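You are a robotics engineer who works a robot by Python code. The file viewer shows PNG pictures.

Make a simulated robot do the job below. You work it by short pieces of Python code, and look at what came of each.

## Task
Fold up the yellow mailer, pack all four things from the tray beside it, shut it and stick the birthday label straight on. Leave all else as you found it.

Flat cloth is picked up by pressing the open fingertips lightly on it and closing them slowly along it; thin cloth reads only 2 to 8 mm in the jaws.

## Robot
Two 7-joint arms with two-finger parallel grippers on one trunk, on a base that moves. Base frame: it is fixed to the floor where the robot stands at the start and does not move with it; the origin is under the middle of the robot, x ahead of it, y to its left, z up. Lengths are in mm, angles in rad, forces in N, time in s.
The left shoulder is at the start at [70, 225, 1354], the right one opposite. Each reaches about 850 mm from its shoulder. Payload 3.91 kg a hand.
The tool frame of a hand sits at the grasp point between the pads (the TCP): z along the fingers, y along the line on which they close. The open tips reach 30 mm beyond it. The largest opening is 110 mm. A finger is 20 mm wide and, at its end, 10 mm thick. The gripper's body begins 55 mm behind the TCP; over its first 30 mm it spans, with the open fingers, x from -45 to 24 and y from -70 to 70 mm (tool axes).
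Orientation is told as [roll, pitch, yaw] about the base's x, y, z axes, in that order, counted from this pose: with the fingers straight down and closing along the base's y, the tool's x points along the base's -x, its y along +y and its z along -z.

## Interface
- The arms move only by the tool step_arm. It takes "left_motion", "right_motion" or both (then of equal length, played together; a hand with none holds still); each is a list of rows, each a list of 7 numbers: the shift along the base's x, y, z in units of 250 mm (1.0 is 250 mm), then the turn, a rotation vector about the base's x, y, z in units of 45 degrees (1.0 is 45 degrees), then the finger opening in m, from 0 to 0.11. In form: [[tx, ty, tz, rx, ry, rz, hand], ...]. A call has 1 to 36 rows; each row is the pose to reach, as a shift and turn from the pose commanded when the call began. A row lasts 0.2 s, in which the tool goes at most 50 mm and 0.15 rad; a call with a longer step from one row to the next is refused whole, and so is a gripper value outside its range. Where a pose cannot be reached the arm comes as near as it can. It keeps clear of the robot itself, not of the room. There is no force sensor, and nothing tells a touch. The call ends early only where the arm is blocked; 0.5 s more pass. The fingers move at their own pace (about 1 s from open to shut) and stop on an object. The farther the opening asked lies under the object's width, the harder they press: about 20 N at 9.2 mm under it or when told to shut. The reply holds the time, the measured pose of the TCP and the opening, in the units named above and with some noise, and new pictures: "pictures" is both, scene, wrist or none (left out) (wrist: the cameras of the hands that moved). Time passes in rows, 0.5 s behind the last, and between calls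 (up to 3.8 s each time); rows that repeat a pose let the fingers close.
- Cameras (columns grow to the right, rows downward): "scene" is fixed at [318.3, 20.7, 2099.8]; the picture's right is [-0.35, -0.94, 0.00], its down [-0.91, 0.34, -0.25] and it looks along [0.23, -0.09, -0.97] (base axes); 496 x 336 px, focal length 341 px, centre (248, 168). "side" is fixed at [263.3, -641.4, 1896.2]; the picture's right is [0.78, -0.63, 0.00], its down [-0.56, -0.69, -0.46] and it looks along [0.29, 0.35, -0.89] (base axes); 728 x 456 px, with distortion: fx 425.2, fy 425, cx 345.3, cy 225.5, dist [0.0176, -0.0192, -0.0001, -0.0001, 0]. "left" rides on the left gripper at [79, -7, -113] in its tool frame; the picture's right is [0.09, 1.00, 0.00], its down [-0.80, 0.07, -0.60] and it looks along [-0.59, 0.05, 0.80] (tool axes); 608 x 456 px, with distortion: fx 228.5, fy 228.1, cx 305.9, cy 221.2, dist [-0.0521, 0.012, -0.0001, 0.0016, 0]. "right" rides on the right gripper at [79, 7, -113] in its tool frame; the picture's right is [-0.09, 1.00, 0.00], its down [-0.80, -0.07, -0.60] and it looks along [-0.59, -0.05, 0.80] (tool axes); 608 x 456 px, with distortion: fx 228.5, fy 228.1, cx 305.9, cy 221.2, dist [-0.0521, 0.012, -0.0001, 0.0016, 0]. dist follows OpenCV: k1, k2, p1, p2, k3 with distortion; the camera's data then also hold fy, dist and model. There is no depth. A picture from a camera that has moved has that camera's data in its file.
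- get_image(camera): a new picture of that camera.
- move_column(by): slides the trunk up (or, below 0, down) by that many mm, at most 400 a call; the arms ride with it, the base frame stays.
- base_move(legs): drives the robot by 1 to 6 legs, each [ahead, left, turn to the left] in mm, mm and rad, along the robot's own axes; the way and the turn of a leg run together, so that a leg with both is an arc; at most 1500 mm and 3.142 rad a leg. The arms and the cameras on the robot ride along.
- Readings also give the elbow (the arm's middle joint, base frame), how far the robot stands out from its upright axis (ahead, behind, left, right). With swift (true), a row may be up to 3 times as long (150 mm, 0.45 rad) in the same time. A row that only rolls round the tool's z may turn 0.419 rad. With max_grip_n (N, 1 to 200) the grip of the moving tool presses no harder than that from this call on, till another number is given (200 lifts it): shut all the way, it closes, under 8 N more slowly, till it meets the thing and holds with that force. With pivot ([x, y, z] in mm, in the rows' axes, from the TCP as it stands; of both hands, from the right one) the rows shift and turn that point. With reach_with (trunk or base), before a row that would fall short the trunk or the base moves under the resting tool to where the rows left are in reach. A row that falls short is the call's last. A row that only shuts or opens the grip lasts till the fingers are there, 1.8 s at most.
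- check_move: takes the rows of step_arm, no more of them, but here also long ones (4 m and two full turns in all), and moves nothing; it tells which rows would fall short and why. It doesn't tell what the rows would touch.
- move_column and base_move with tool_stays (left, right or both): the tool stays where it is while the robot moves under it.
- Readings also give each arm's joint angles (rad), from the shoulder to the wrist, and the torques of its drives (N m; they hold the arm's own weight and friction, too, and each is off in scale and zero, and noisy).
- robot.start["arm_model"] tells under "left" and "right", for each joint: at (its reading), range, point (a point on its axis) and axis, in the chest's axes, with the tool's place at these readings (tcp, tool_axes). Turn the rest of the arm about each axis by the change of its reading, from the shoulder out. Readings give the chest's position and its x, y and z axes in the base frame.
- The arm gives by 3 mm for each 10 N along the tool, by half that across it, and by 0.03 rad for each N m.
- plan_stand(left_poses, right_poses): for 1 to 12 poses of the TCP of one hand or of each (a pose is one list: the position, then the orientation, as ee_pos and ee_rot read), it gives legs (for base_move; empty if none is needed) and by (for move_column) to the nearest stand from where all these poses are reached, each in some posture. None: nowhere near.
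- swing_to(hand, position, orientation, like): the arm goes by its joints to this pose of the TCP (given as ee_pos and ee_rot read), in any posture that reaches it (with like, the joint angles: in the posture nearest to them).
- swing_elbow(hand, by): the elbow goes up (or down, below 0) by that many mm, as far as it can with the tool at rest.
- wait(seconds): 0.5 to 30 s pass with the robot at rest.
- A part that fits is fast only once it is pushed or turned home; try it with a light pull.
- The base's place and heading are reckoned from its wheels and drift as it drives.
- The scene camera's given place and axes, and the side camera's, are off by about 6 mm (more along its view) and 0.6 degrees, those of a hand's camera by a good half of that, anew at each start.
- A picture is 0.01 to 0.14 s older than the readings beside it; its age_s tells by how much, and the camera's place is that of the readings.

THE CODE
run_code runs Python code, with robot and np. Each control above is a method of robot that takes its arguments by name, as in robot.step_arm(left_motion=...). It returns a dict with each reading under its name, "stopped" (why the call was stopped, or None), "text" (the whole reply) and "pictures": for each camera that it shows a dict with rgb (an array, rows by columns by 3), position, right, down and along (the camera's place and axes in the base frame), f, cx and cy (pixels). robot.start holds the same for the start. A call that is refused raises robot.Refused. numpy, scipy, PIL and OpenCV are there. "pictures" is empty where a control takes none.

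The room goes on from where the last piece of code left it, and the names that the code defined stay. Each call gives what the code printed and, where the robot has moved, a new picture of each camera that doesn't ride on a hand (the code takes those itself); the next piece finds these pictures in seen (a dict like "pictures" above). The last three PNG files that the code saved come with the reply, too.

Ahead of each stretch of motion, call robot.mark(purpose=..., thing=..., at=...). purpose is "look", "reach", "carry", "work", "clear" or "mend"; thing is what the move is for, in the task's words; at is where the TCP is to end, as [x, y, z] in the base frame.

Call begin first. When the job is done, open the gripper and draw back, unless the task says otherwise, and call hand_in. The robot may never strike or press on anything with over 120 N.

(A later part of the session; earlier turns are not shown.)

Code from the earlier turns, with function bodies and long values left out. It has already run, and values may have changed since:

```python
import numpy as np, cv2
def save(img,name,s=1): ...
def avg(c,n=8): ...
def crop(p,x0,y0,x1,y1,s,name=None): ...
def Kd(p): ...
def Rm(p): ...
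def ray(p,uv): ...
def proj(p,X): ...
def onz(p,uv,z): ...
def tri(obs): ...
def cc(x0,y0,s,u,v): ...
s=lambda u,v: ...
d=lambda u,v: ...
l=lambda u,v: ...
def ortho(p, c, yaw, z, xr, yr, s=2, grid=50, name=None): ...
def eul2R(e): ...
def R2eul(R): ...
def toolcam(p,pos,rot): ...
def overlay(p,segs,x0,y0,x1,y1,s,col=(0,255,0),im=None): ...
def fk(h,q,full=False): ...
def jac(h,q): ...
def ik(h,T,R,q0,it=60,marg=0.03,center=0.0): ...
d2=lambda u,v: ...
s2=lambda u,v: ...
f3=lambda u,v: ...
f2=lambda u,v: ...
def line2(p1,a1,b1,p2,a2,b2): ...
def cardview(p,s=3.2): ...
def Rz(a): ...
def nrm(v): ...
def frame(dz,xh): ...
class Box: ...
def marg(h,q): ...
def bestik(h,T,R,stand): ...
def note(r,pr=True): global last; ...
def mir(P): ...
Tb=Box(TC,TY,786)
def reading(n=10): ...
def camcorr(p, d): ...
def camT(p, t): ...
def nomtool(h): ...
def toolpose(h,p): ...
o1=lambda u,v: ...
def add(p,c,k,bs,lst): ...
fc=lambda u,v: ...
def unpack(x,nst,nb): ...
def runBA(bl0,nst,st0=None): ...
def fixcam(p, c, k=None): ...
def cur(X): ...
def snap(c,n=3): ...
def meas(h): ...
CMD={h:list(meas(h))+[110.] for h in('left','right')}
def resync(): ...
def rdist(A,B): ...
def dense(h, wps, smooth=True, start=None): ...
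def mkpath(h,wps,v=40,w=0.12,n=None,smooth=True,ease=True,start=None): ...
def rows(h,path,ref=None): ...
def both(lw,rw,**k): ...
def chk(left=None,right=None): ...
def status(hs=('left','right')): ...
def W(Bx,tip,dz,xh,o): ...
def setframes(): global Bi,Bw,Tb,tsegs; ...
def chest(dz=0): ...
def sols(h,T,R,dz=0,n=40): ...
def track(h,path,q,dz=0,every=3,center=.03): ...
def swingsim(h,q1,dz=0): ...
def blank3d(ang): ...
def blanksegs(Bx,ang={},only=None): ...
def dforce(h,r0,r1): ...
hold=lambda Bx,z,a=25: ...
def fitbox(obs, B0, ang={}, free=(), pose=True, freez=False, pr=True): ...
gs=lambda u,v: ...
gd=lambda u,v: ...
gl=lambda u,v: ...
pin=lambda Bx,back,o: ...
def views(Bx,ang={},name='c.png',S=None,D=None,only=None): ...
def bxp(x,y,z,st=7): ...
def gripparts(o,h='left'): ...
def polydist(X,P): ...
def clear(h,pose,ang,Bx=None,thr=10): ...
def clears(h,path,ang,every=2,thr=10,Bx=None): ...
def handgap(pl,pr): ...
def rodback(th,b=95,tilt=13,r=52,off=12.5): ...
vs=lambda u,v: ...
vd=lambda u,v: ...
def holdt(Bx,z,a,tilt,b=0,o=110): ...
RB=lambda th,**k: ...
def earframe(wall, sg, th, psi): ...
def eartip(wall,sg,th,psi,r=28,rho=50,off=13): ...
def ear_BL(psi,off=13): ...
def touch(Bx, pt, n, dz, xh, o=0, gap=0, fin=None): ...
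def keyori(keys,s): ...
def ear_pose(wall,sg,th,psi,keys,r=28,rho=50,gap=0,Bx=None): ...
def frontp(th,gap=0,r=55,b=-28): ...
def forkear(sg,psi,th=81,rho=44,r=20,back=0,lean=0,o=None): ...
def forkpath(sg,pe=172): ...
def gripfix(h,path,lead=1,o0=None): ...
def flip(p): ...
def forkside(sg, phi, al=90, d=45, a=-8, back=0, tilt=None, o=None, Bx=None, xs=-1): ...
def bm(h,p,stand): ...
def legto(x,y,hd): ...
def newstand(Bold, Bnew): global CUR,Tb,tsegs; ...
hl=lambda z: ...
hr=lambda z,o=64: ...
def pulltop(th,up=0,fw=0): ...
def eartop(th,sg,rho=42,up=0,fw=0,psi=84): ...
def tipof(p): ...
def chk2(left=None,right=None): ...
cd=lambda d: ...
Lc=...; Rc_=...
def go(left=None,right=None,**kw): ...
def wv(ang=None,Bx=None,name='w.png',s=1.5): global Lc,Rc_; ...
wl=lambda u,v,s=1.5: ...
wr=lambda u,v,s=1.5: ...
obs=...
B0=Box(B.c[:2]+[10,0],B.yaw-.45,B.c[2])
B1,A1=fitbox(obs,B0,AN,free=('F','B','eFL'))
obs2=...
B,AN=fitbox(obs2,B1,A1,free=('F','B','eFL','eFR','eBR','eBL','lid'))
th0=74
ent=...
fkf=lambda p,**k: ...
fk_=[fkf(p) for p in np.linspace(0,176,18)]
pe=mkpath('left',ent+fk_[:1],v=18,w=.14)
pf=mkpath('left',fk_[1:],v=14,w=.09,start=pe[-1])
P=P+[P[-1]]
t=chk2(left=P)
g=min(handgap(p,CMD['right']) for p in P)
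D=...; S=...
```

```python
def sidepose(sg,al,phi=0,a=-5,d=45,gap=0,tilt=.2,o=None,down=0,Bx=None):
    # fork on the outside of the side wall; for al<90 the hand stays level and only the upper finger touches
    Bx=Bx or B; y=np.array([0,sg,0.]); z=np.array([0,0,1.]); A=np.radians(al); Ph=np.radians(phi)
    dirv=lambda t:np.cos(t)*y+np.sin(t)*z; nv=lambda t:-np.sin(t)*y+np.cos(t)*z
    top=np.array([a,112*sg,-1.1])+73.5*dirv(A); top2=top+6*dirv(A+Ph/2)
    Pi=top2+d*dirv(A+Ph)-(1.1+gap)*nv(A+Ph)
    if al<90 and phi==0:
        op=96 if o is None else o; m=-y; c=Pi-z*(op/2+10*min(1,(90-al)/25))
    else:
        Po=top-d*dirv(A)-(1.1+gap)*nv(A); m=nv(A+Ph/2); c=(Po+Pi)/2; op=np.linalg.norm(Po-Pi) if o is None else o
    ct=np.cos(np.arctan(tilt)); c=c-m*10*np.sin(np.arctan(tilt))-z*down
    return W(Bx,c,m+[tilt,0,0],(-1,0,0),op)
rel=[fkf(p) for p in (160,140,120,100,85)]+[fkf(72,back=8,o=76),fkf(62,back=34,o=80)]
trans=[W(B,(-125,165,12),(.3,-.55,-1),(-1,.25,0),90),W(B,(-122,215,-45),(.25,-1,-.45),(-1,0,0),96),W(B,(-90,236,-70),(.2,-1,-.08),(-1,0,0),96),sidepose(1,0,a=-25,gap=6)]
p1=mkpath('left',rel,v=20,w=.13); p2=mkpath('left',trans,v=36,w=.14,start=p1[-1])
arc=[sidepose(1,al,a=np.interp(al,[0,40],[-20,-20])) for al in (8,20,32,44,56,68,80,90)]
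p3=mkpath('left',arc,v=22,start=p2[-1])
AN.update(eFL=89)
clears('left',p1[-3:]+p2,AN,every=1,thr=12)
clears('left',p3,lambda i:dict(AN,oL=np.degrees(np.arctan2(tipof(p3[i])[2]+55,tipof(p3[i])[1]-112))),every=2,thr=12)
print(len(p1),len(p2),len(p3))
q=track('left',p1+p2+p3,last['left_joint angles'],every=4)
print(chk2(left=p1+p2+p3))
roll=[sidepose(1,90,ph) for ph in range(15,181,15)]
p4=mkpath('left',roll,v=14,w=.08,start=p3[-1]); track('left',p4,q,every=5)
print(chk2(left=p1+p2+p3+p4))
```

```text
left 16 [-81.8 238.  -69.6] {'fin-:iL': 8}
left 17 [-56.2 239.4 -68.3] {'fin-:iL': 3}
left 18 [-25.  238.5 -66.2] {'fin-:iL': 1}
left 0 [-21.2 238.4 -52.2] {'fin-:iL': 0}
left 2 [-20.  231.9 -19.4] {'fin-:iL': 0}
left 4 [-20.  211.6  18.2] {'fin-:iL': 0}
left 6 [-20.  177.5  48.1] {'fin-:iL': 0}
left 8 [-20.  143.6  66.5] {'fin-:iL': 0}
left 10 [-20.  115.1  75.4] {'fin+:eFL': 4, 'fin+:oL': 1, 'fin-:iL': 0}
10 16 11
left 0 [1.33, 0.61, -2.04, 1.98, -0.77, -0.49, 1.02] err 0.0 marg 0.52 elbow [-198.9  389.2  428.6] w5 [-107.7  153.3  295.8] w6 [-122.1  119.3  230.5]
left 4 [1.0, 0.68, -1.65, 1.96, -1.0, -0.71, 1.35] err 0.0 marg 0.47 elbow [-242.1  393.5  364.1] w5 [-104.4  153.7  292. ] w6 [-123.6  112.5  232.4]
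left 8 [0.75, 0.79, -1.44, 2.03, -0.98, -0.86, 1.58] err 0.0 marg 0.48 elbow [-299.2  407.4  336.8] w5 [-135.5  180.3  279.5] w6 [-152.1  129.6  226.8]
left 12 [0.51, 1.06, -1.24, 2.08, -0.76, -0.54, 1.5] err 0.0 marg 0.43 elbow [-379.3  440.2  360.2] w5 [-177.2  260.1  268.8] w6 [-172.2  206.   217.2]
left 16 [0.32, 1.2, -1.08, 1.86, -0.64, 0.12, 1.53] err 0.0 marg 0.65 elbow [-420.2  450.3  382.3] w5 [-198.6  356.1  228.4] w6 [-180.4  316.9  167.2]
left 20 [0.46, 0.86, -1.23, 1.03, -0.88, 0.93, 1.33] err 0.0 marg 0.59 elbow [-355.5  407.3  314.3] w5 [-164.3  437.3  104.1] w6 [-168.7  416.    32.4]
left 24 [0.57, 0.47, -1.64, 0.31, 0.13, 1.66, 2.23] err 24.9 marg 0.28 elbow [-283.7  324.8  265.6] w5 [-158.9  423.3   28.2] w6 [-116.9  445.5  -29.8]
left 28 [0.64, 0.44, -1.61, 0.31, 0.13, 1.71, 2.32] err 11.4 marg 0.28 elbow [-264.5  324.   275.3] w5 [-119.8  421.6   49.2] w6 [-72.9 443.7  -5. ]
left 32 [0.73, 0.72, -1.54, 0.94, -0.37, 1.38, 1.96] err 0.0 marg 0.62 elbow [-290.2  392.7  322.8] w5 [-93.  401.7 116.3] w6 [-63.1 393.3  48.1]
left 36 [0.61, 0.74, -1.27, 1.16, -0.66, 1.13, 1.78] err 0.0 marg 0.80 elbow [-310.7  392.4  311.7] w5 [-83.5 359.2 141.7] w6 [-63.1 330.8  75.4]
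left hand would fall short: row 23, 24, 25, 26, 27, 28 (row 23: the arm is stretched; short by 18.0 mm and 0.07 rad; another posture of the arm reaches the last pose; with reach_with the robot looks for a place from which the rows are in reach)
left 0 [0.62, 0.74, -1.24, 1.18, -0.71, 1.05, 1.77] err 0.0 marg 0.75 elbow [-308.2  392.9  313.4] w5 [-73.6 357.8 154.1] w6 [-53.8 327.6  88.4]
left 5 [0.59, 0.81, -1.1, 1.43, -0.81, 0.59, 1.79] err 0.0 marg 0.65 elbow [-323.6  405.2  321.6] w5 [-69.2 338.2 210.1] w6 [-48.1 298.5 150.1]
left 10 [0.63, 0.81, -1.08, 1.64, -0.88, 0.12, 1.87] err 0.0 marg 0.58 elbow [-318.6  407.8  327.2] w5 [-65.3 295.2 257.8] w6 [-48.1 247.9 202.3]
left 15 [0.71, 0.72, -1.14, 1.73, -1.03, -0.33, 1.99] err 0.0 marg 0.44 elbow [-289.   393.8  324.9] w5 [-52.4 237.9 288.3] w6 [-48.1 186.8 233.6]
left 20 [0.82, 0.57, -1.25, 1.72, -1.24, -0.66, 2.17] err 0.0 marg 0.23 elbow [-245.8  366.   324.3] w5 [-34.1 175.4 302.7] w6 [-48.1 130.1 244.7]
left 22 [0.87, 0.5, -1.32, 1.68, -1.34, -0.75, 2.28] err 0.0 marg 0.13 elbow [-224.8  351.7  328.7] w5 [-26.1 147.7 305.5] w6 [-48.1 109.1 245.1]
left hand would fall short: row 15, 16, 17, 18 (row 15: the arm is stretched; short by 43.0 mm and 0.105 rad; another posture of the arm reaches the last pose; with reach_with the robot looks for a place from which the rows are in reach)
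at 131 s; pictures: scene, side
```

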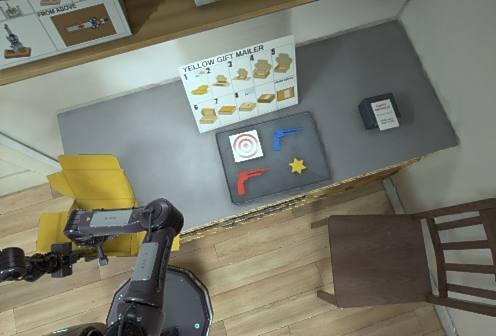

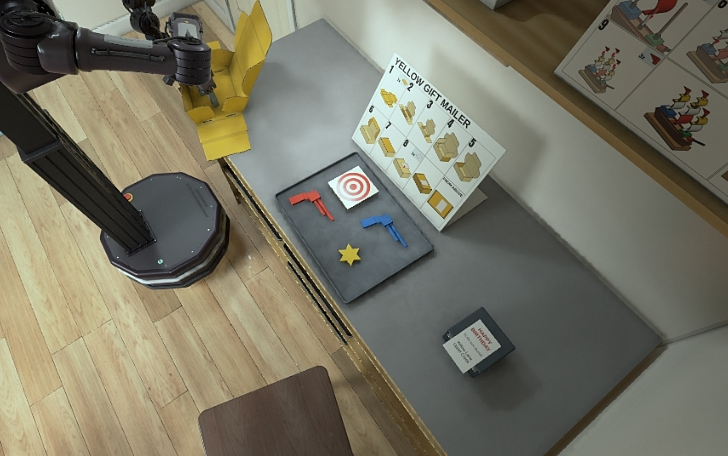

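```python
def lift(al,gap=0,**k):
    return sidepose(1,al,a=np.interp(al,[0,60],[-30,-8]),d=np.interp(al,[0,60],[38,45]),gap=gap,tilt=np.interp(al,[0,75],[.5,.2]),o=None if al>=90 else np.interp(al,[0,15,75],[10,10,96]),**k)
trans=[W(B,(-122,160,16),(.35,-.55,-1),(-1,.25,0),55),W(B,(-118,205,-12),(.5,-1,-.45),(-1,0,0),25),W(B,(-88,226,-29),(.5,-1,-.08),(-1,0,0),10),lift(0,gap=6)]
p2=mkpath('left',trans,v=36,w=.14,start=p1[-1])
arc=[lift(al) for al in (8,20,32,44,56,68,80)]+[lift(90,gap=1)]
p3=mkpath('left',arc,v=22,start=p2[-1])
clears('left',p1[-3:]+p2,AN,every=1,thr=12)
print(len(p1),len(p2),len(p3))
q=track('left',p2+p3,last['left_joint angles'],every=3)
print(chk2(left=p1+p2+p3))
for p in p3:
    X=B.l(p[0]+gripparts(p[2])['fin-']@p[1].T); an=np.degrees(np.arctan2(X[:,2]+2.2,X[:,1]-112)).max(); print(round(an),tipof(p),round(p[2]),clear('left',p,dict(AN,oL=an),thr=12))
```

```text
left 18 [-59.6 231.3 -27.1] {'fin-:iL': 4}
left 19 [-30.  234.  -23.2] {'fin-:iL': 1}
10 17 10
left 0 [1.15, 0.87, -1.94, 2.1, -0.69, -0.69, 1.73] err 0.0 marg 0.41 elbow [-272.5  431.9  406.9] w5 [-156.8  202.7  281.5] w6 [-168.4  156.9  223.3]
left 3 [0.81, 1.14, -1.61, 2.09, -0.56, -0.41, 1.57] err 0.0 marg 0.42 elbow [-364.2  455.8  398.7] w5 [-188.   273.3  267.3] w6 [-178.4  222.6  212.8]
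left 6 [0.54, 1.26, -1.39, 1.97, -0.43, 0.02, 1.6] err 0.0 marg 0.54 elbow [-411.8  460.2  407.2] w5 [-216.1  336.4  239.8] w6 [-192.7  295.   181.9]
left 9 [0.32, 1.2, -1.23, 1.67, -0.33, 0.53, 1.67] err 0.0 marg 0.84 elbow [-423.2  449.7  381.6] w5 [-234.1  390.3  175.8] w6 [-204.8  363.   112.5]
left 12 [0.25, 0.96, -1.12, 1.22, -0.43, 1.0, 1.66] err 0.0 marg 1.01 elbow [-404.9  416.   321. ] w5 [-226.   423.2   98.3] w6 [-203.3  406.6   28.8]
left 15 [0.47, 0.67, -1.28, 0.68, -0.54, 1.4, 1.65] err 0.0 marg 0.60 elbow [-327.5  369.9  282.3] w5 [-168.8  434.    53.5] w6 [-157.9  428.1  -20.4]
left 18 [0.57, 0.67, -1.31, 0.69, -0.57, 1.43, 1.72] err 0.0 marg 0.58 elbow [-307.8  373.7  293.3] w5 [-131.8  438.6   77.8] w6 [-117.6  433.3    4.3]
left 21 [0.66, 0.72, -1.33, 0.88, -0.71, 1.34, 1.68] err 0.0 marg 0.67 elbow [-300.4  390.5  314.5] w5 [-91.7 424.2 122.3] w6 [-78.6 410.1  49.9]
left 24 [0.68, 0.69, -1.31, 0.99, -0.79, 1.23, 1.66] err 0.0 marg 0.67 elbow [-289.6  384.   313. ] w5 [-64.  381.8 137.8] w6 [-52.5 358.4  67.5]
left 26 [0.63, 0.68, -1.21, 1.07, -0.82, 1.13, 1.67] err 0.0 marg 0.64 elbow [-298.1  381.3  305.4] w5 [-64.  362.  142.8] w6 [-51.1 331.8  75.4]
every row is in reach
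6 [-28.4 234.  -10.1] 10 {'fin-:iL': 2}
11 [-26.2 233.1   4.4] 11 {'fin-:iL': 2}
20 [-22.5 228.6  20.9] 18 {'fin-:iL': 2}
34 [-17.7 217.2  36.8] 37 {'fin-:iL': 2}
47 [-12.8 200.1  49.9] 55 {'fin-:iL': 2}
58 [ -8.7 180.1  58.1] 73 {'fin-:iL': 1}
69 [ -7.9 160.   62.6] 87 {'fin-:iL': 1}
77 [ -7.9 143.   67.5] 95 {'fin-:iL': 1}
84 [ -7.9 128.7  71.7] 96 {'fin-:iL': 1}
89 [ -8.  116.1  75.4] 96 {'fin+:eFL': 5, 'fin+:oL': 2, 'fin-:iL': 1}
at 131 s; pictures: scene, side
```

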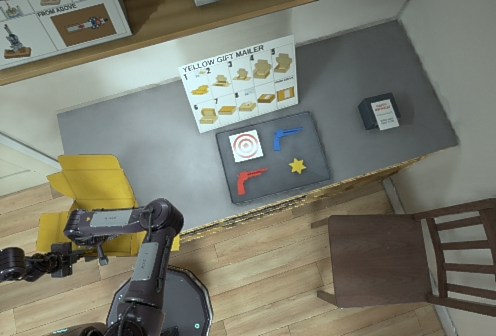

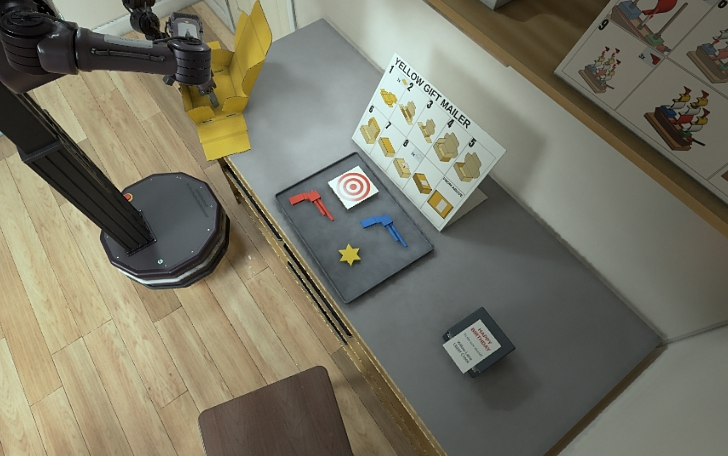

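```python
def lift(al,gap=0,**k):
    return sidepose(1,al,a=np.interp(al,[0,60],[-30,-8]),d=np.interp(al,[0,60],[38,45]),gap=gap,tilt=np.interp(al,[0,75],[.5,.2]),o=None if al>=90 else np.interp(al,[0,12,75],[0,0,96]),**k)
trans=[W(B,(-122,160,16),(.35,-.55,-1),(-1,.25,0),50),W(B,(-120,205,-14),(.5,-1,-.45),(-1,0,0),12),W(B,(-92,226,-31),(.5,-1,-.08),(-1,0,0),0),lift(0,gap=12)]
p2=mkpath('left',trans,v=36,w=.14,start=p1[-1])
arc=[lift(al) for al in (8,20,32,44,56,68,80)]+[lift(90,gap=1)]
p3=mkpath('left',arc,v=22,start=p2[-1])
clears('left',p1[-3:]+p2,AN,every=1,thr=12)
P1=gripfix('left',p1+p2[:4])[:len(p1)]; P2=gripfix('left',p2+p3,o0=P1[-1][2])
t=chk2(left=P1+P2); print(t,len(P1),len(P2))
if t.startswith('every'):
    robot.mark(purpose='work',thing='yellow mailer: left side wall',at=[float(x) for x in P2[-1][0]])
    go(left=P1+P2[:26] if len(P1)+len(P2)<=36 else (P1+P2)[:-1][:35]+[P2[-1]] if len(P1)+len(P2)<=38 else P1+P2)
    AN.update(oL=89)
    S,D=views(B,AN); wv(AN)
```

```text
left 18 [-60.3 231.6 -28.7] {'fin-:iL': 11}
left 19 [-30.  234.  -24.2] {'fin-:iL': 7}
every row is in reach 10 27
t 139.4 chest z 1302.9
left tip(B) [ -4.5 116.4  71.6] err [ 3.5  0.4 -3.8] rot err 0.005 open 96.0 q [0.829, 0.738, -1.824, 1.147, 0.365, 1.194, 2.564] tau [19.74, 3.55, 5.33, 1.64, 1.13, 0.2, 0.01] elbow [-281.6  394.4  334.7]
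at 139 s; pictures: scene, side, c.png, w.png
```

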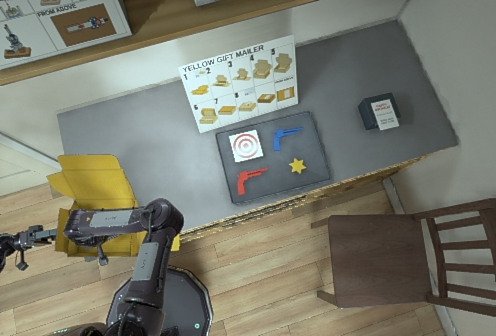

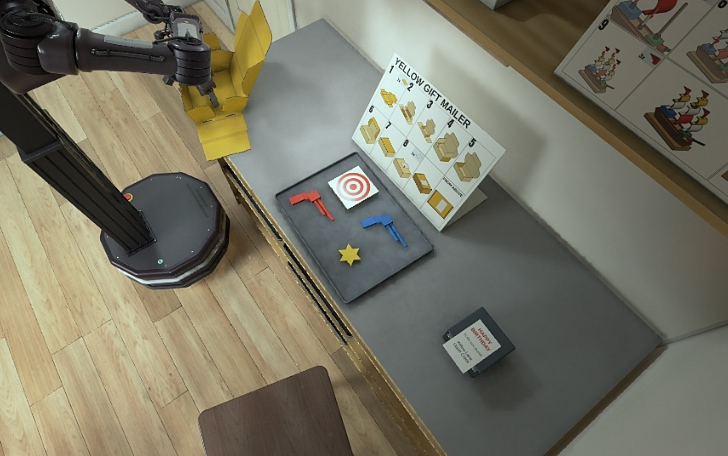

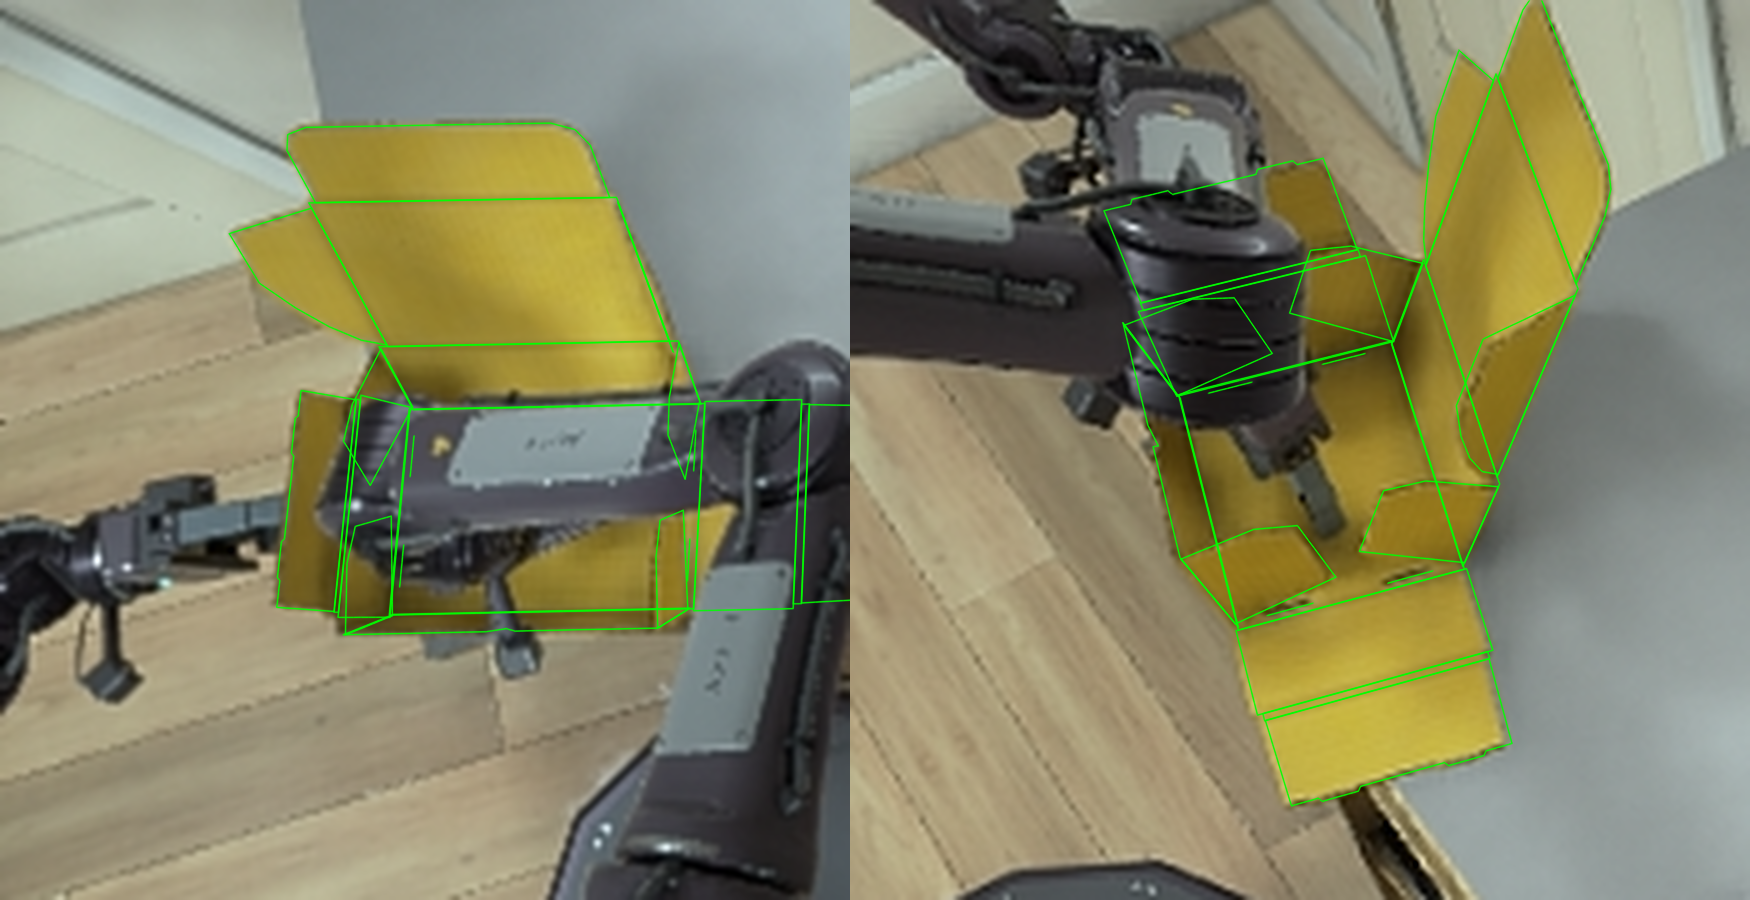

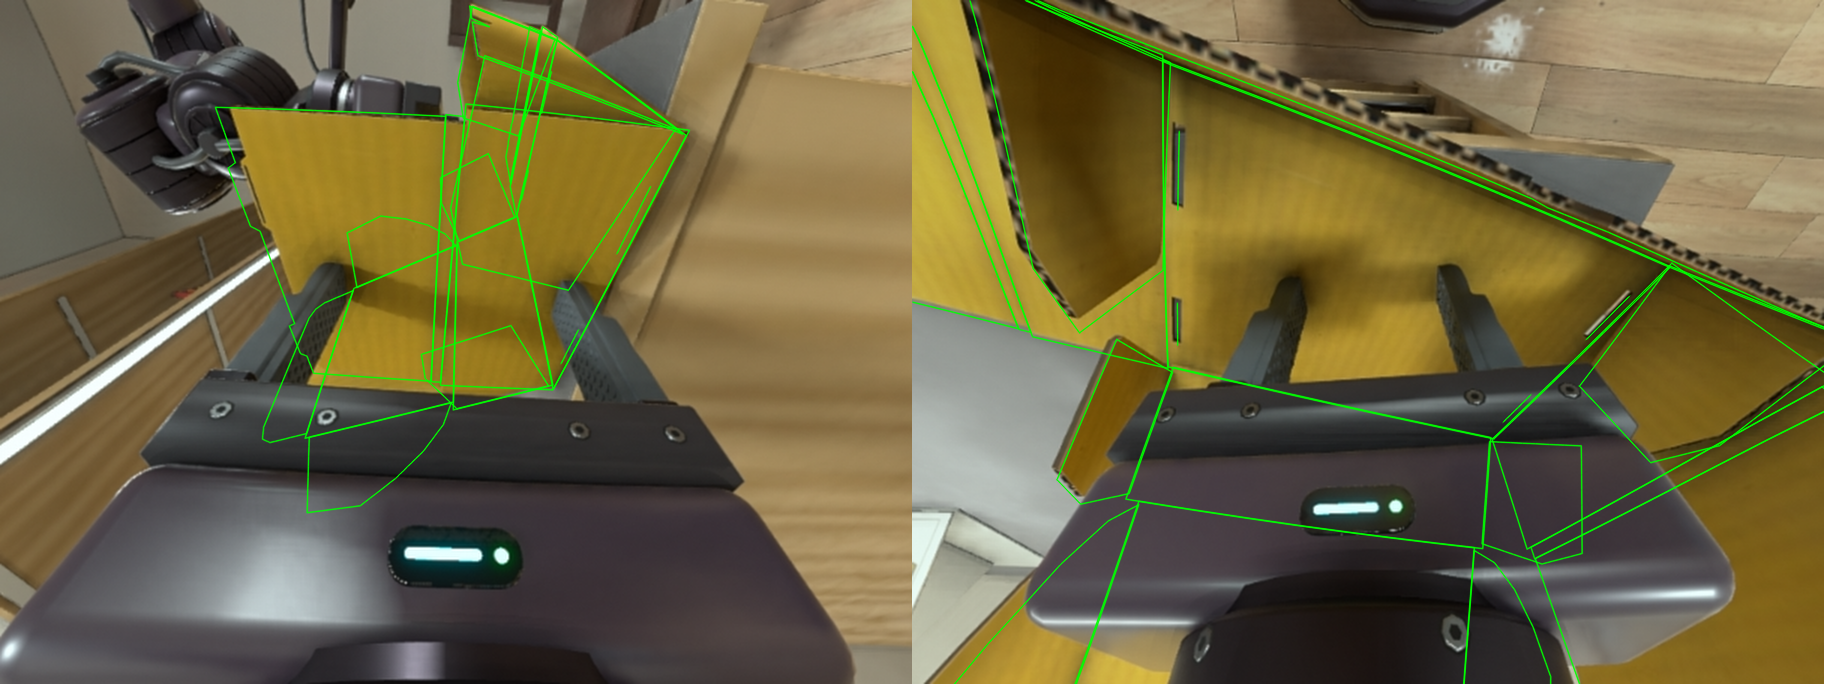

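```python
def corner(th): t=np.radians(th); return 76+67.5*np.cos(t)-49*np.sin(t), 67.5*np.sin(t)+49*np.cos(t)-.5
def rear(thB,thF=79,pre=0,lam=78,sg=-1,da=0,yaw=0,Bx=None,ins=3):
    ab,z=corner(thB); af,_=corner(max(thB,thF)); ab-=ins; af-=ins; L=np.radians(lam)
    dz=np.array([0,-sg*np.sin(L),-np.cos(L)]); x=np.array([0,-sg*np.cos(L),np.sin(L)])
    op=min(110,ab+af); c=np.array([ab-op/2+da,109*sg,z-pre])
    return W(Bx or B,c+25*dz+10*x,dz,x,op)
print([ (t,np.round(corner(t),1),tipof(rear(t)),round(rear(t)[2])) for t in (58,65,72,79,85,88)])
back=[sidepose(1,al,a=-10,o=96,tilt=np.interp(al,[36,90],[.32,.2])) for al in (78,66,54,44,36)]
pl=mkpath('left',back,v=26)
print(chk2(left=pl))
so=sols('right',*rear(87)[:2])
print(last['right_joint angles'])
```

```text
[(58, array([70.2, 82.7]), array([ 14.7, -82.5,  87.3]), 105), (65, array([60.1, 81.4]), array([  9.7, -82.5,  86. ]), 95), (72, array([50.3, 78.8]), array([  4.7, -82.5,  83.4]), 85), (79, array([40.8, 75.1]), array([  0. , -82.5,  79.7]), 76), (85, array([33.1, 71. ]), array([  0. , -82.5,  75.6]), 60), (88, array([29.4, 68.7]), array([  0. , -82.5,  73.3]), 53)]
every row is in reach
   [-0.12, 0.85, -0.4, 1.6, -0.8, 0.62, -2.97] marg 0.03 elbow [-231.9 -475.5  297.4] w5 [  -7.4 -348.5  174.5]
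   [-0.01, 1.0, -0.67, 1.64, -0.51, 0.69, -2.8] marg 0.20 elbow [-206.1 -494.1  328.3] w5 [ -15.8 -344.6  176.1]
   [1.11, 1.03, -2.35, 1.62, 0.66, 0.66, -2.12] marg 0.22 elbow [ -79.9 -464.8  414.5] w5 [ -39.2 -350.5  155.7]
   [0.26, 1.12, -1.11, 1.66, -0.15, 0.74, -2.59] marg 0.41 elbow [-170.2 -502.1  362.2] w5 [ -26.2 -342.9  173.5]
   [0.71, 1.15, -1.75, 1.66, 0.24, 0.73, -2.36] marg 0.64 elbow [-127.3 -493.6  392.4] w5 [ -35.2 -344.8  166.5]
   [0.5, 1.15, -1.46, 1.67, 0.06, 0.74, -2.47] marg 0.54 elbow [-146.9 -499.6  379.8] w5 [ -31.6 -343.5  170.1]
[1.206, 0.408, -1.827, 1.677, -1.168, -0.433, 2.625]
at 139 s; pictures: scene, side
```

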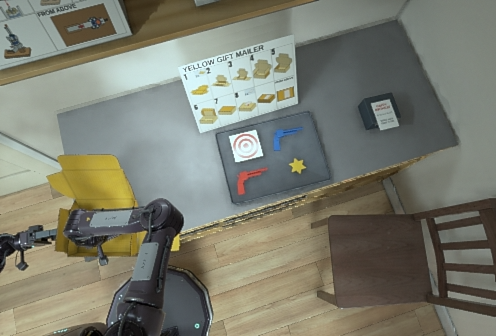

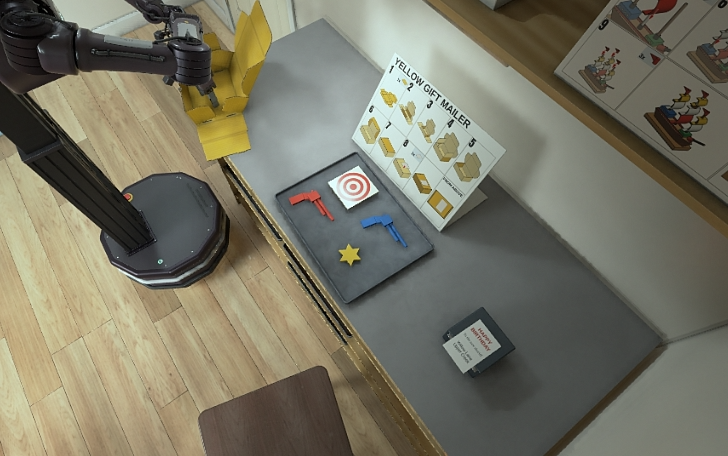

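```python
def rear(thB,thF=79,pre=0,lam=70,sg=-1,da=0,Bx=None,ins=3,o=None):
    ab,z=corner(thB); af,_=corner(max(thB,thF)); ab-=ins; af-=ins; L=np.radians(lam)
    dz=np.array([0,-sg*np.sin(L),-np.cos(L)]); x=-np.array([0,-sg*np.cos(L),np.sin(L)])
    op=min(110,ab+af); c=np.array([ab-op/2+da,109*sg,z-pre])
    return W(Bx or B,c+22*dz-10*x,dz,x,op if o is None else o)
Rr=B.R.T@CMD['right'][1]
wr_=[W(B,(-19,-17,22),Rr[:,2],Rr[:,0],64),W(B,(-14,-24,75),(0.04,.3,-1),(-.75,-.7,0),74),W(B,(0,-55,112),(0,1,-1),(-.25,-1,-1),95),rear(58,pre=-20,lam=66),rear(58,pre=-9)]
pr=mkpath('right',wr_,v=30,w=.13)
A2=dict(AN,oL=45)
clears('right',pr[2:],A2,every=1,thr=16)
press=[rear(t,pre=p) for t,p in((58,2),(64,2.5),(70,2.5),(76,2.5),(82,3),(87,3.5))]
pp=mkpath('right',press,v=5,start=pr[-1])
print(len(pl),len(pr),len(pp))
for t in (58,70,80,87): print(t,clear('right',rear(t,pre=2),dict(A2,B=t,F=max(t,79)),thr=20))
track('right',pr+pp,last['right_joint angles'],every=4)
print(chk2(right=pr+pp))
```

```text
right 12 [ 14.5 -84.5 104.2] {'fin-:wR': 16}
right 13 [ 14.7 -84.9  93.6] {'fin+:eFR': 15, 'fin-:eBR': 9, 'fin-:wR': 15}
6 16 8
58 {'fin+:eFR': 5, 'fin-:eBR': 1, 'fin-:wR': 16}
70 {'fin+:eFR': 2, 'fin-:eBR': 1, 'fin-:wR': 12}
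80 {'fin+:eFR': 0, 'fin-:eBR': 1, 'fin-:wR': 9}
87 {'fin+:eFR': 0, 'fin-:eBR': 2, 'fin-:wR': 8, 'cam:iR': 17, 'cam:TABLE': 20}
right 0 [1.18, 0.44, -1.74, 1.71, -1.24, -0.45, 2.63] err 0.0 marg 0.22 elbow [  -5.5 -299.7  390.6] w5 [ -2.1 -26.7 306.2] w6 [-30.9 -22.4 237.1]
right 4 [1.1, 0.77, -1.54, 1.99, -1.09, -0.41, 2.13] err 0.0 marg 0.37 elbow [ -35.2 -396.1  397.1] w5 [   3.4 -116.8  350.5] w6 [-22.5 -88.8 285.9]
right 8 [0.87, 1.1, -1.36, 2.11, -0.74, -0.23, 1.39] err 0.0 marg 0.40 elbow [ -99.9 -478.9  405. ] w5 [  -5.8 -217.4  338.8] w6 [ -16.  -167.3  283.9]
right 12 [0.6, 1.27, -1.23, 2.0, -0.42, 0.23, 0.83] err 0.0 marg 0.51 elbow [-147.4 -515.6  418.1] w5 [  -6.  -301.6  292. ] w6 [   6.  -249.4  239.4]
right 16 [0.38, 1.2, -1.15, 1.77, -0.23, 0.59, 0.61] err 0.0 marg 0.74 elbow [-160.3 -510.9  388.8] w5 [  -9.  -338.7  218.2] w6 [  14.8 -291.6  164.8]
right 20 [0.29, 1.18, -1.08, 1.76, -0.26, 0.58, 0.56] err 0.0 marg 0.75 elbow [-168.1 -510.2  379.5] w5 [ -17.8 -338.8  207.2] w6 [   4.1 -291.6  153.1]
right 23 [0.25, 1.16, -1.05, 1.74, -0.28, 0.58, 0.53] err 0.0 marg 0.77 elbow [-171.8 -507.9  371.5] w5 [ -20.6 -338.4  198. ] w6 [   0.1 -291.6  143.1]
every row is in reach
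at 139 s; pictures: scene, side
```

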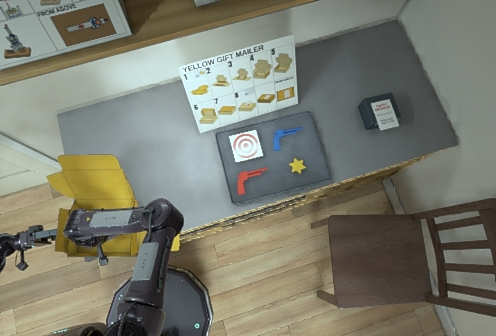

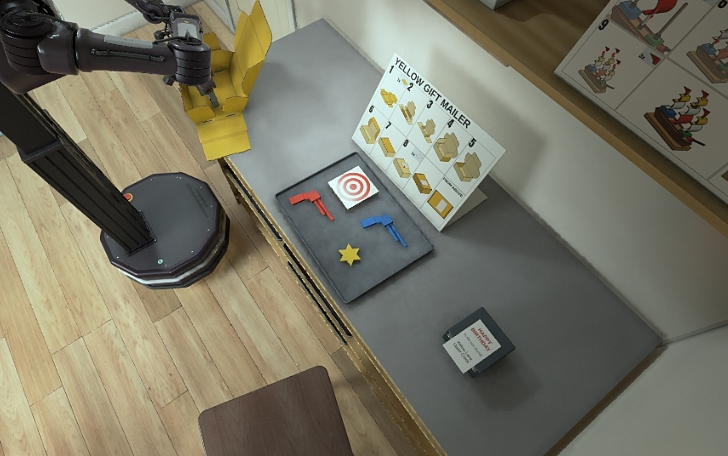

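```python
PR=[tuple(CMD['right'])]*6+gripfix('right',pr)
t=chk2(left=pl+[pl[-1]]*(len(PR)-len(pl)),right=PR); print(t)
if t.startswith('every'):
    robot.mark(purpose='reach',thing='yellow mailer: right ears, to hold front and back wall upright',at=[float(x) for x in PR[-1][0]])
    go(left=pl,right=PR)
    AN.update(oL=42)
    S,D=views(B,AN); wv(AN)
```

```text
every row is in reach
t 144.9 chest z 1302.8
left tip(B) [ -8.8 216.9  10. ] err [ 1.3  0.5 -3.1] rot err 0.000 open 96.0 q [0.609, 0.597, -1.543, 0.618, 0.309, 1.518, 2.501] tau [17.69, 7.24, 3.56, 0.88, 0.87, 0.22, -0.01] elbow [-294.4  357.4  287.5]
right tip(B) [ 16.3 -87.4  93.4] err [ 1.6 -2.5 -0.3] rot err 0.002 open 105.5 q [0.97, 1.232, -1.904, 1.805, 0.099, 0.579, 0.798] tau [10.21, 4.81, 6.06, 4.82, 1.21, 0.5, 0.11] elbow [-120.7 -506.6  426.7]
at 145 s; pictures: scene, side, c.png, w.png
```

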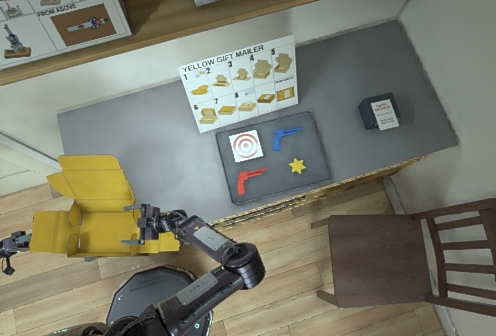

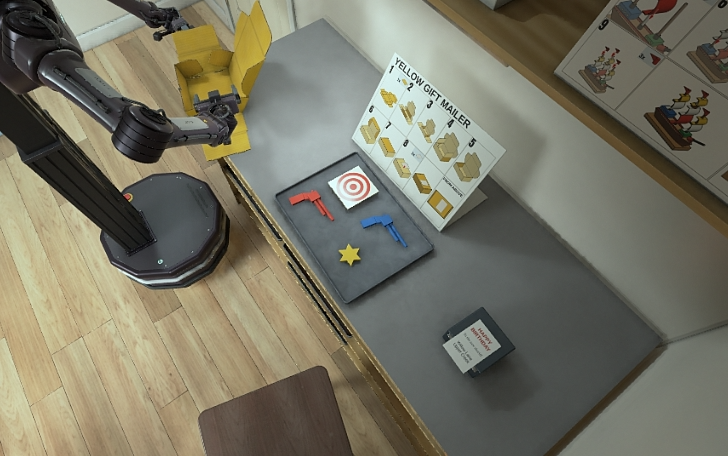

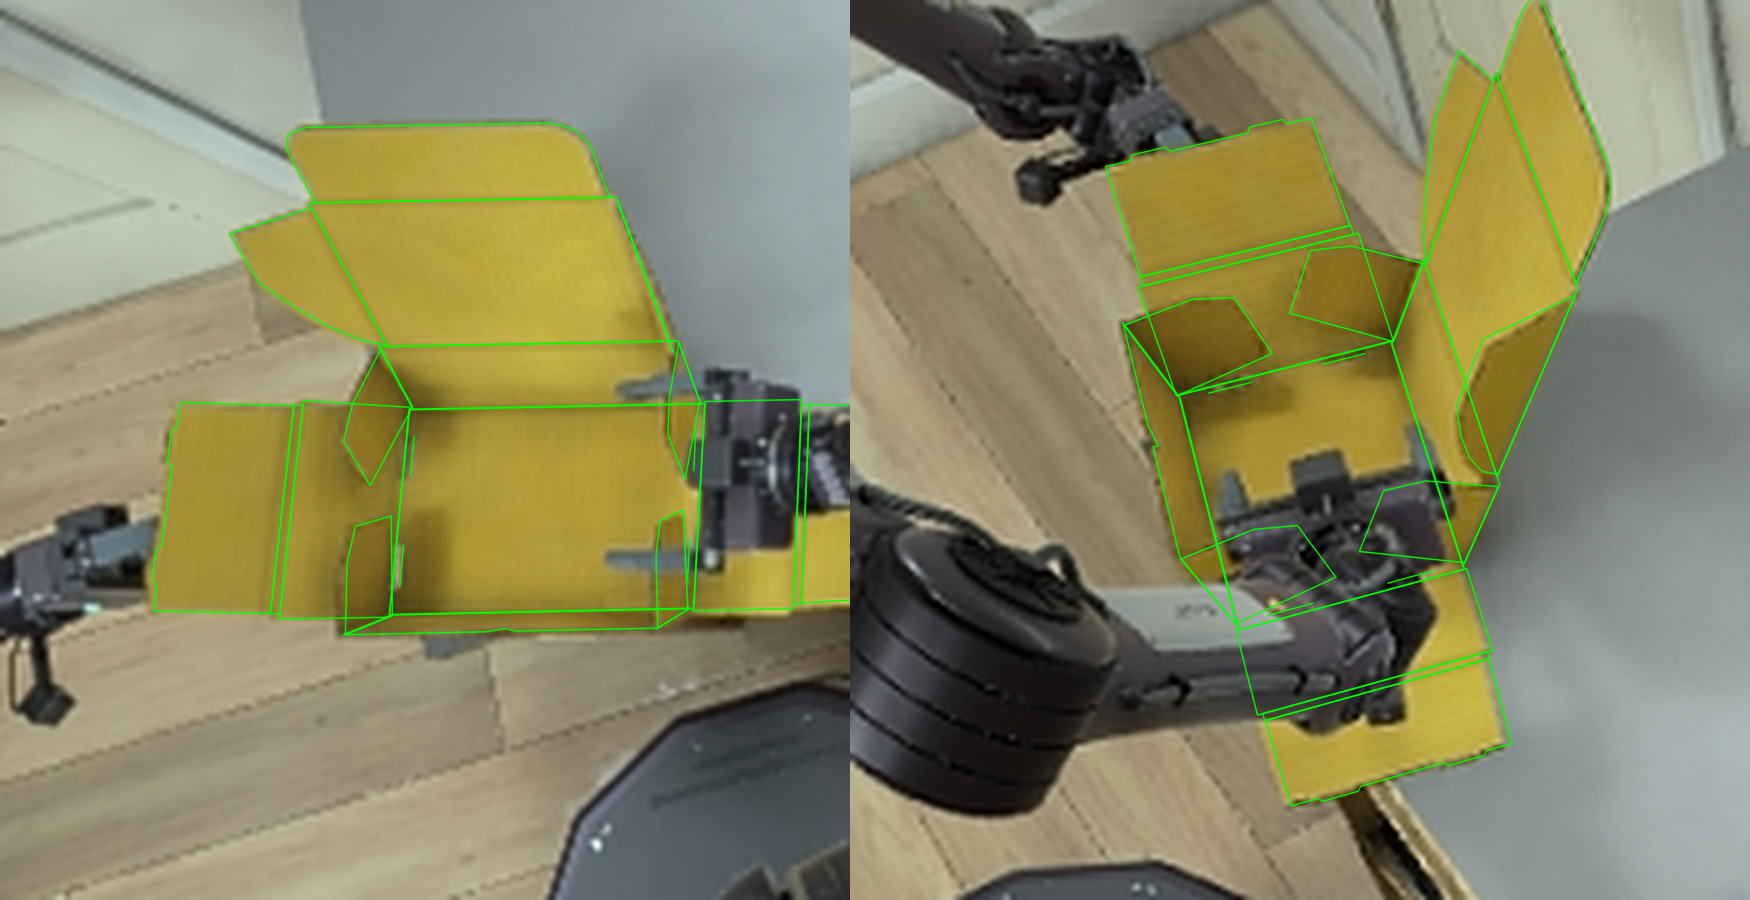

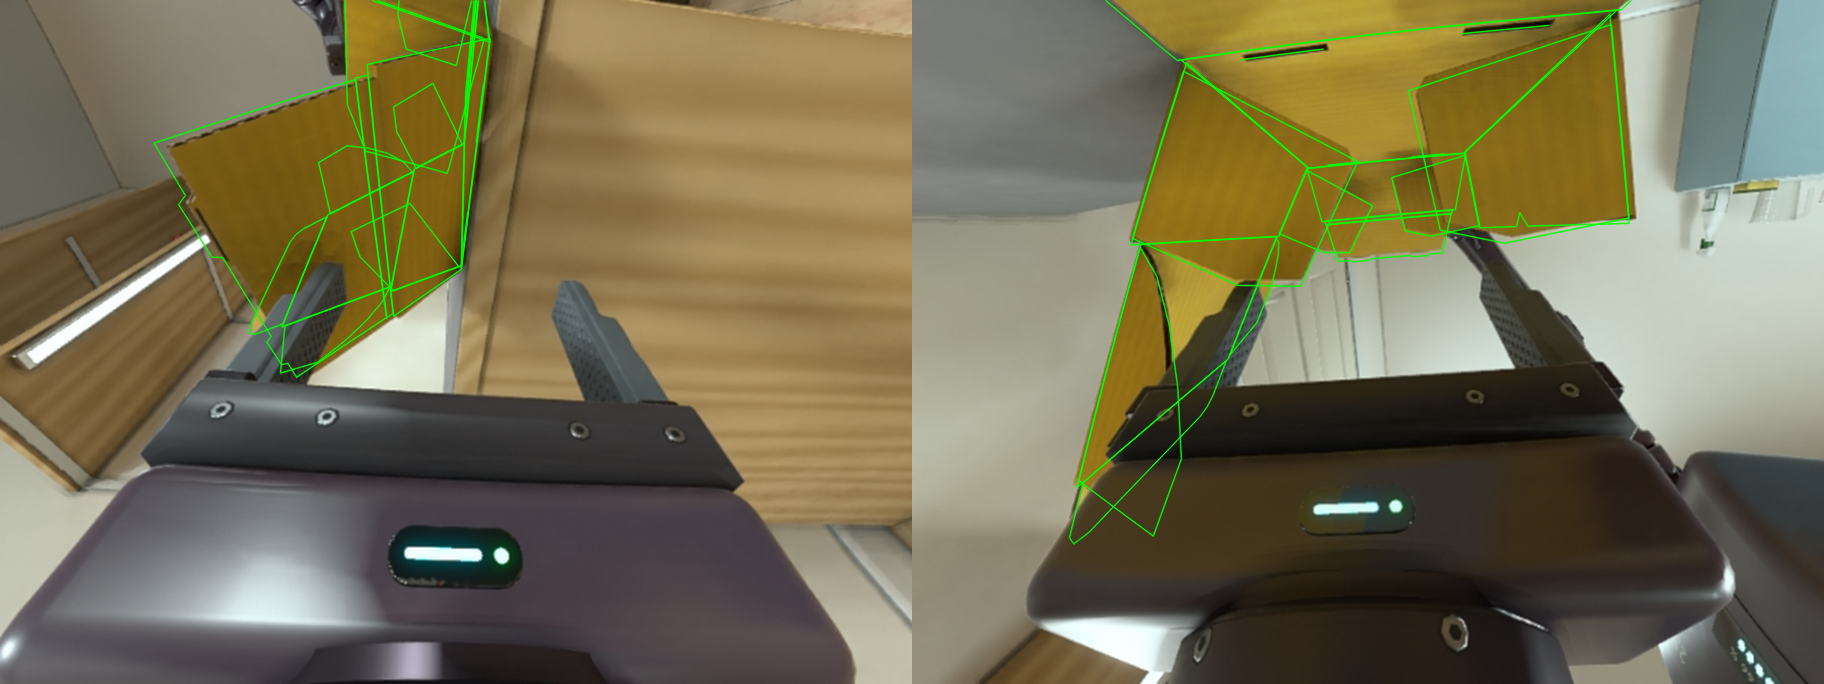

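```python
press=[rear(t,pre=p) for t,p in((58,2.5),(64,3),(70,3),(76,3),(82,3.5),(86.5,4))]
pp=mkpath('right',press[:1],n=2,ease=False)+mkpath('right',press[1:],n=11,start=press[0],ease=False)
PR=gripfix('right',pp); print([round(p[2]) for p in PR])
r0=last
robot.mark(purpose='work',thing='yellow mailer: front and back wall upright',at=[float(x) for x in PR[-1][0]])
go(right=PR); print(dforce('right',r0,last))
AN.update(B=86.5,F=86.5)
S,D=views(B,AN); wv(AN)
```

```text
[105, 101, 96, 92, 87, 83, 79, 74, 70, 65, 61, 56, 56]
t 147.9 chest z 1303.8
right tip(B) [  0.8 -86.   72.2] err [ 0.7 -1.2  4.4] rot err 0.008 open 54.8 q [0.904, 1.194, -1.909, 1.766, 0.154, 0.576, 0.763] tau [5.02, 5.35, 1.98, 1.86, -0.47, -0.87, 0.12] elbow [-118.4 -503.3  413.9]
[ -0.6  -0.7 -11.1]
at 148 s; pictures: scene, side, c.png, w.png
```

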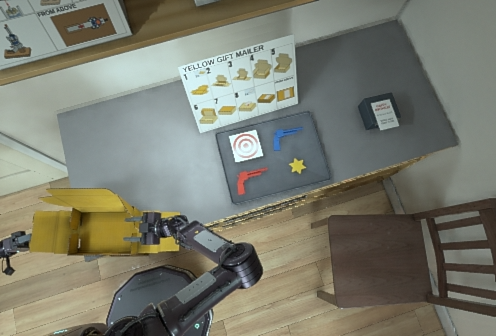

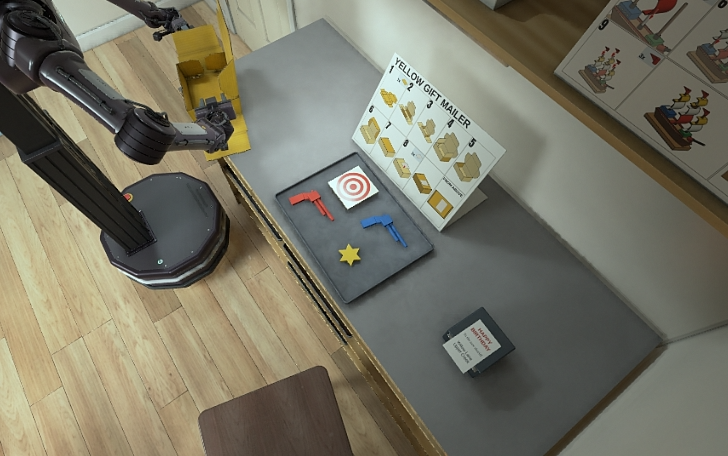

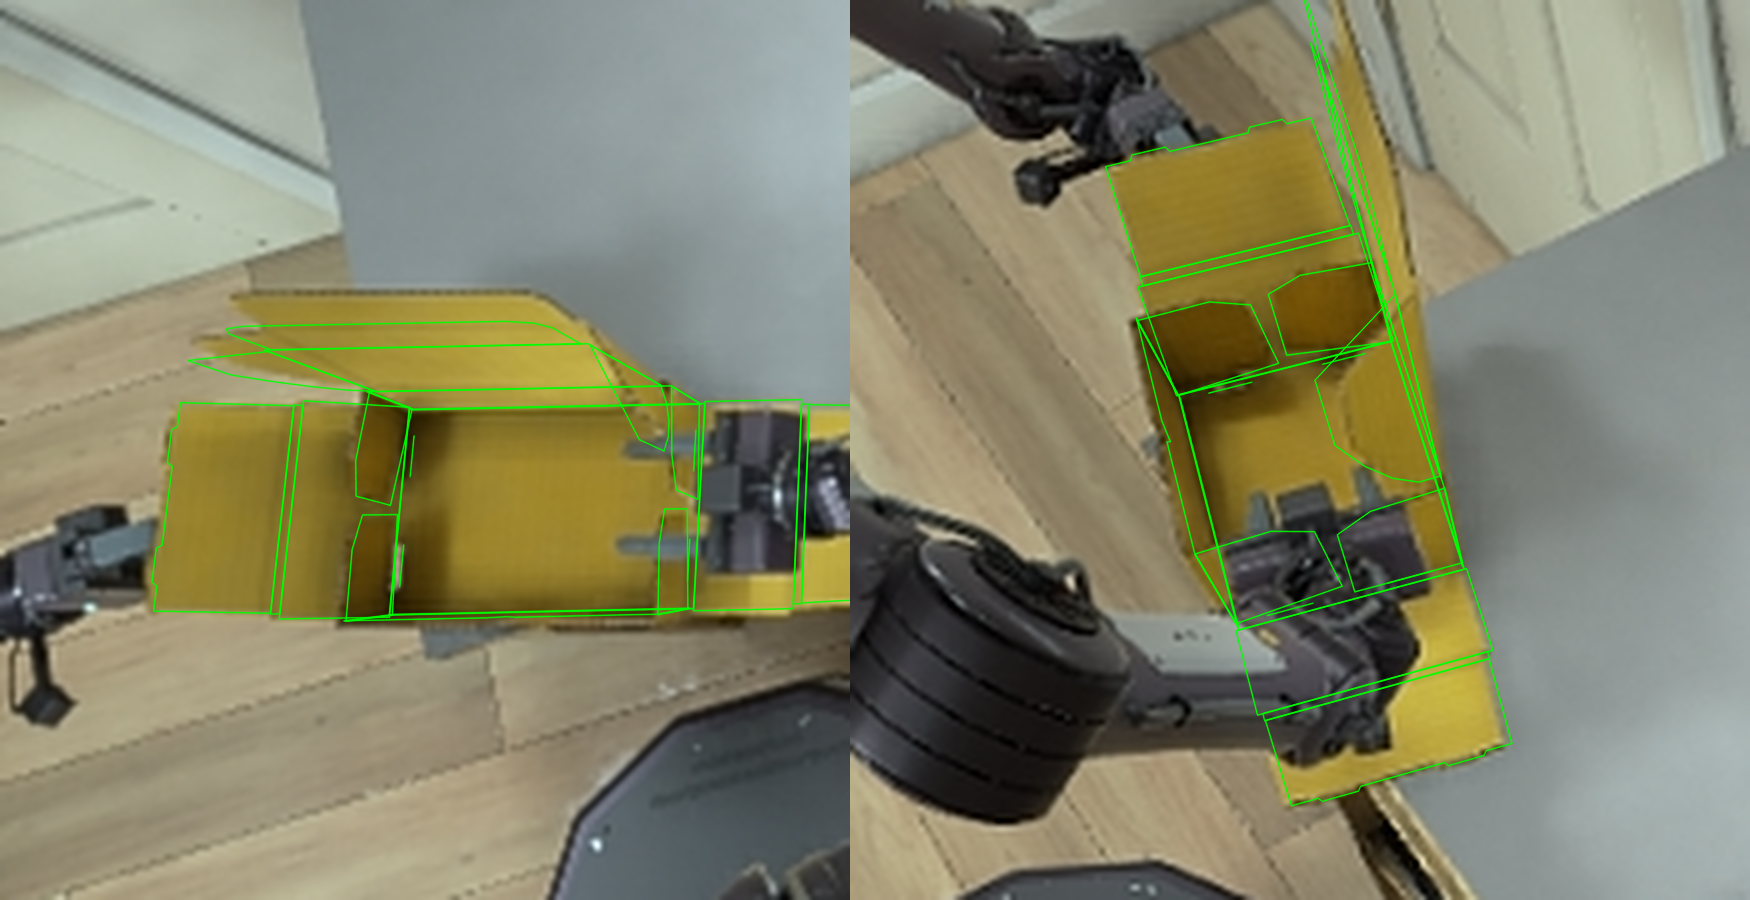

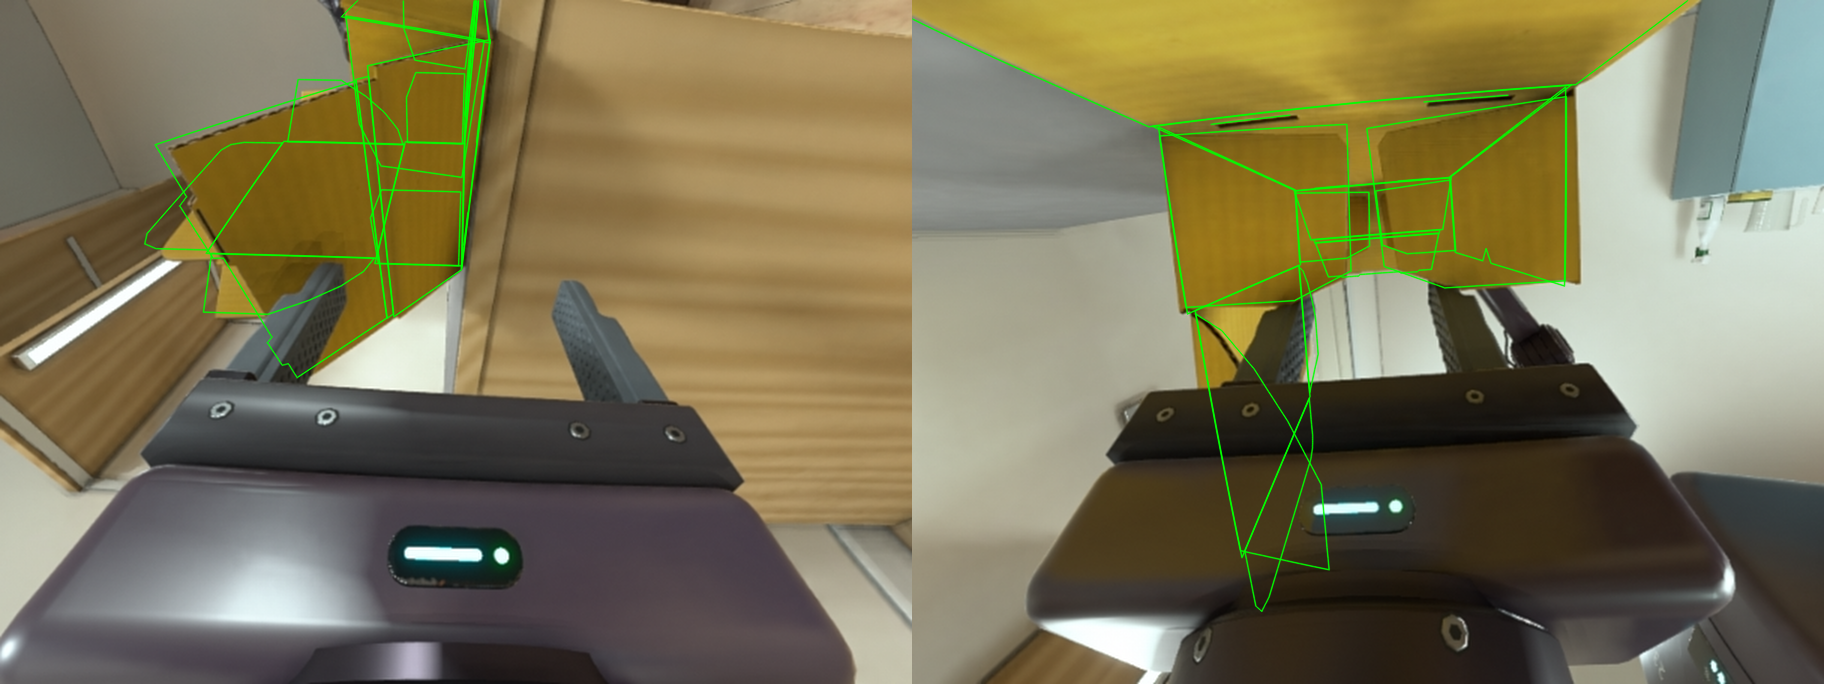

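```python
S,D=snap('scene',8),snap('side',8); Rc_=snap('right',6); Lc=snap('left',6)
sg=blanksegs(B,AN,only=('base','F','B','eFR','eBR'))
save(np.vstack([crop(Rc_,150,40,470,230,5),overlay(Rc_,sg,150,40,470,230,5)]),'r.png')
save(np.hstack([crop(Lc,90,0,350,270,3.5),overlay(Lc,blanksegs(B,AN,only=('base','F','oL','sL','iL','eFL')),90,0,350,270,3.5)]),'l.png')
```

```text
at 148 s; pictures: r.png, l.png
```

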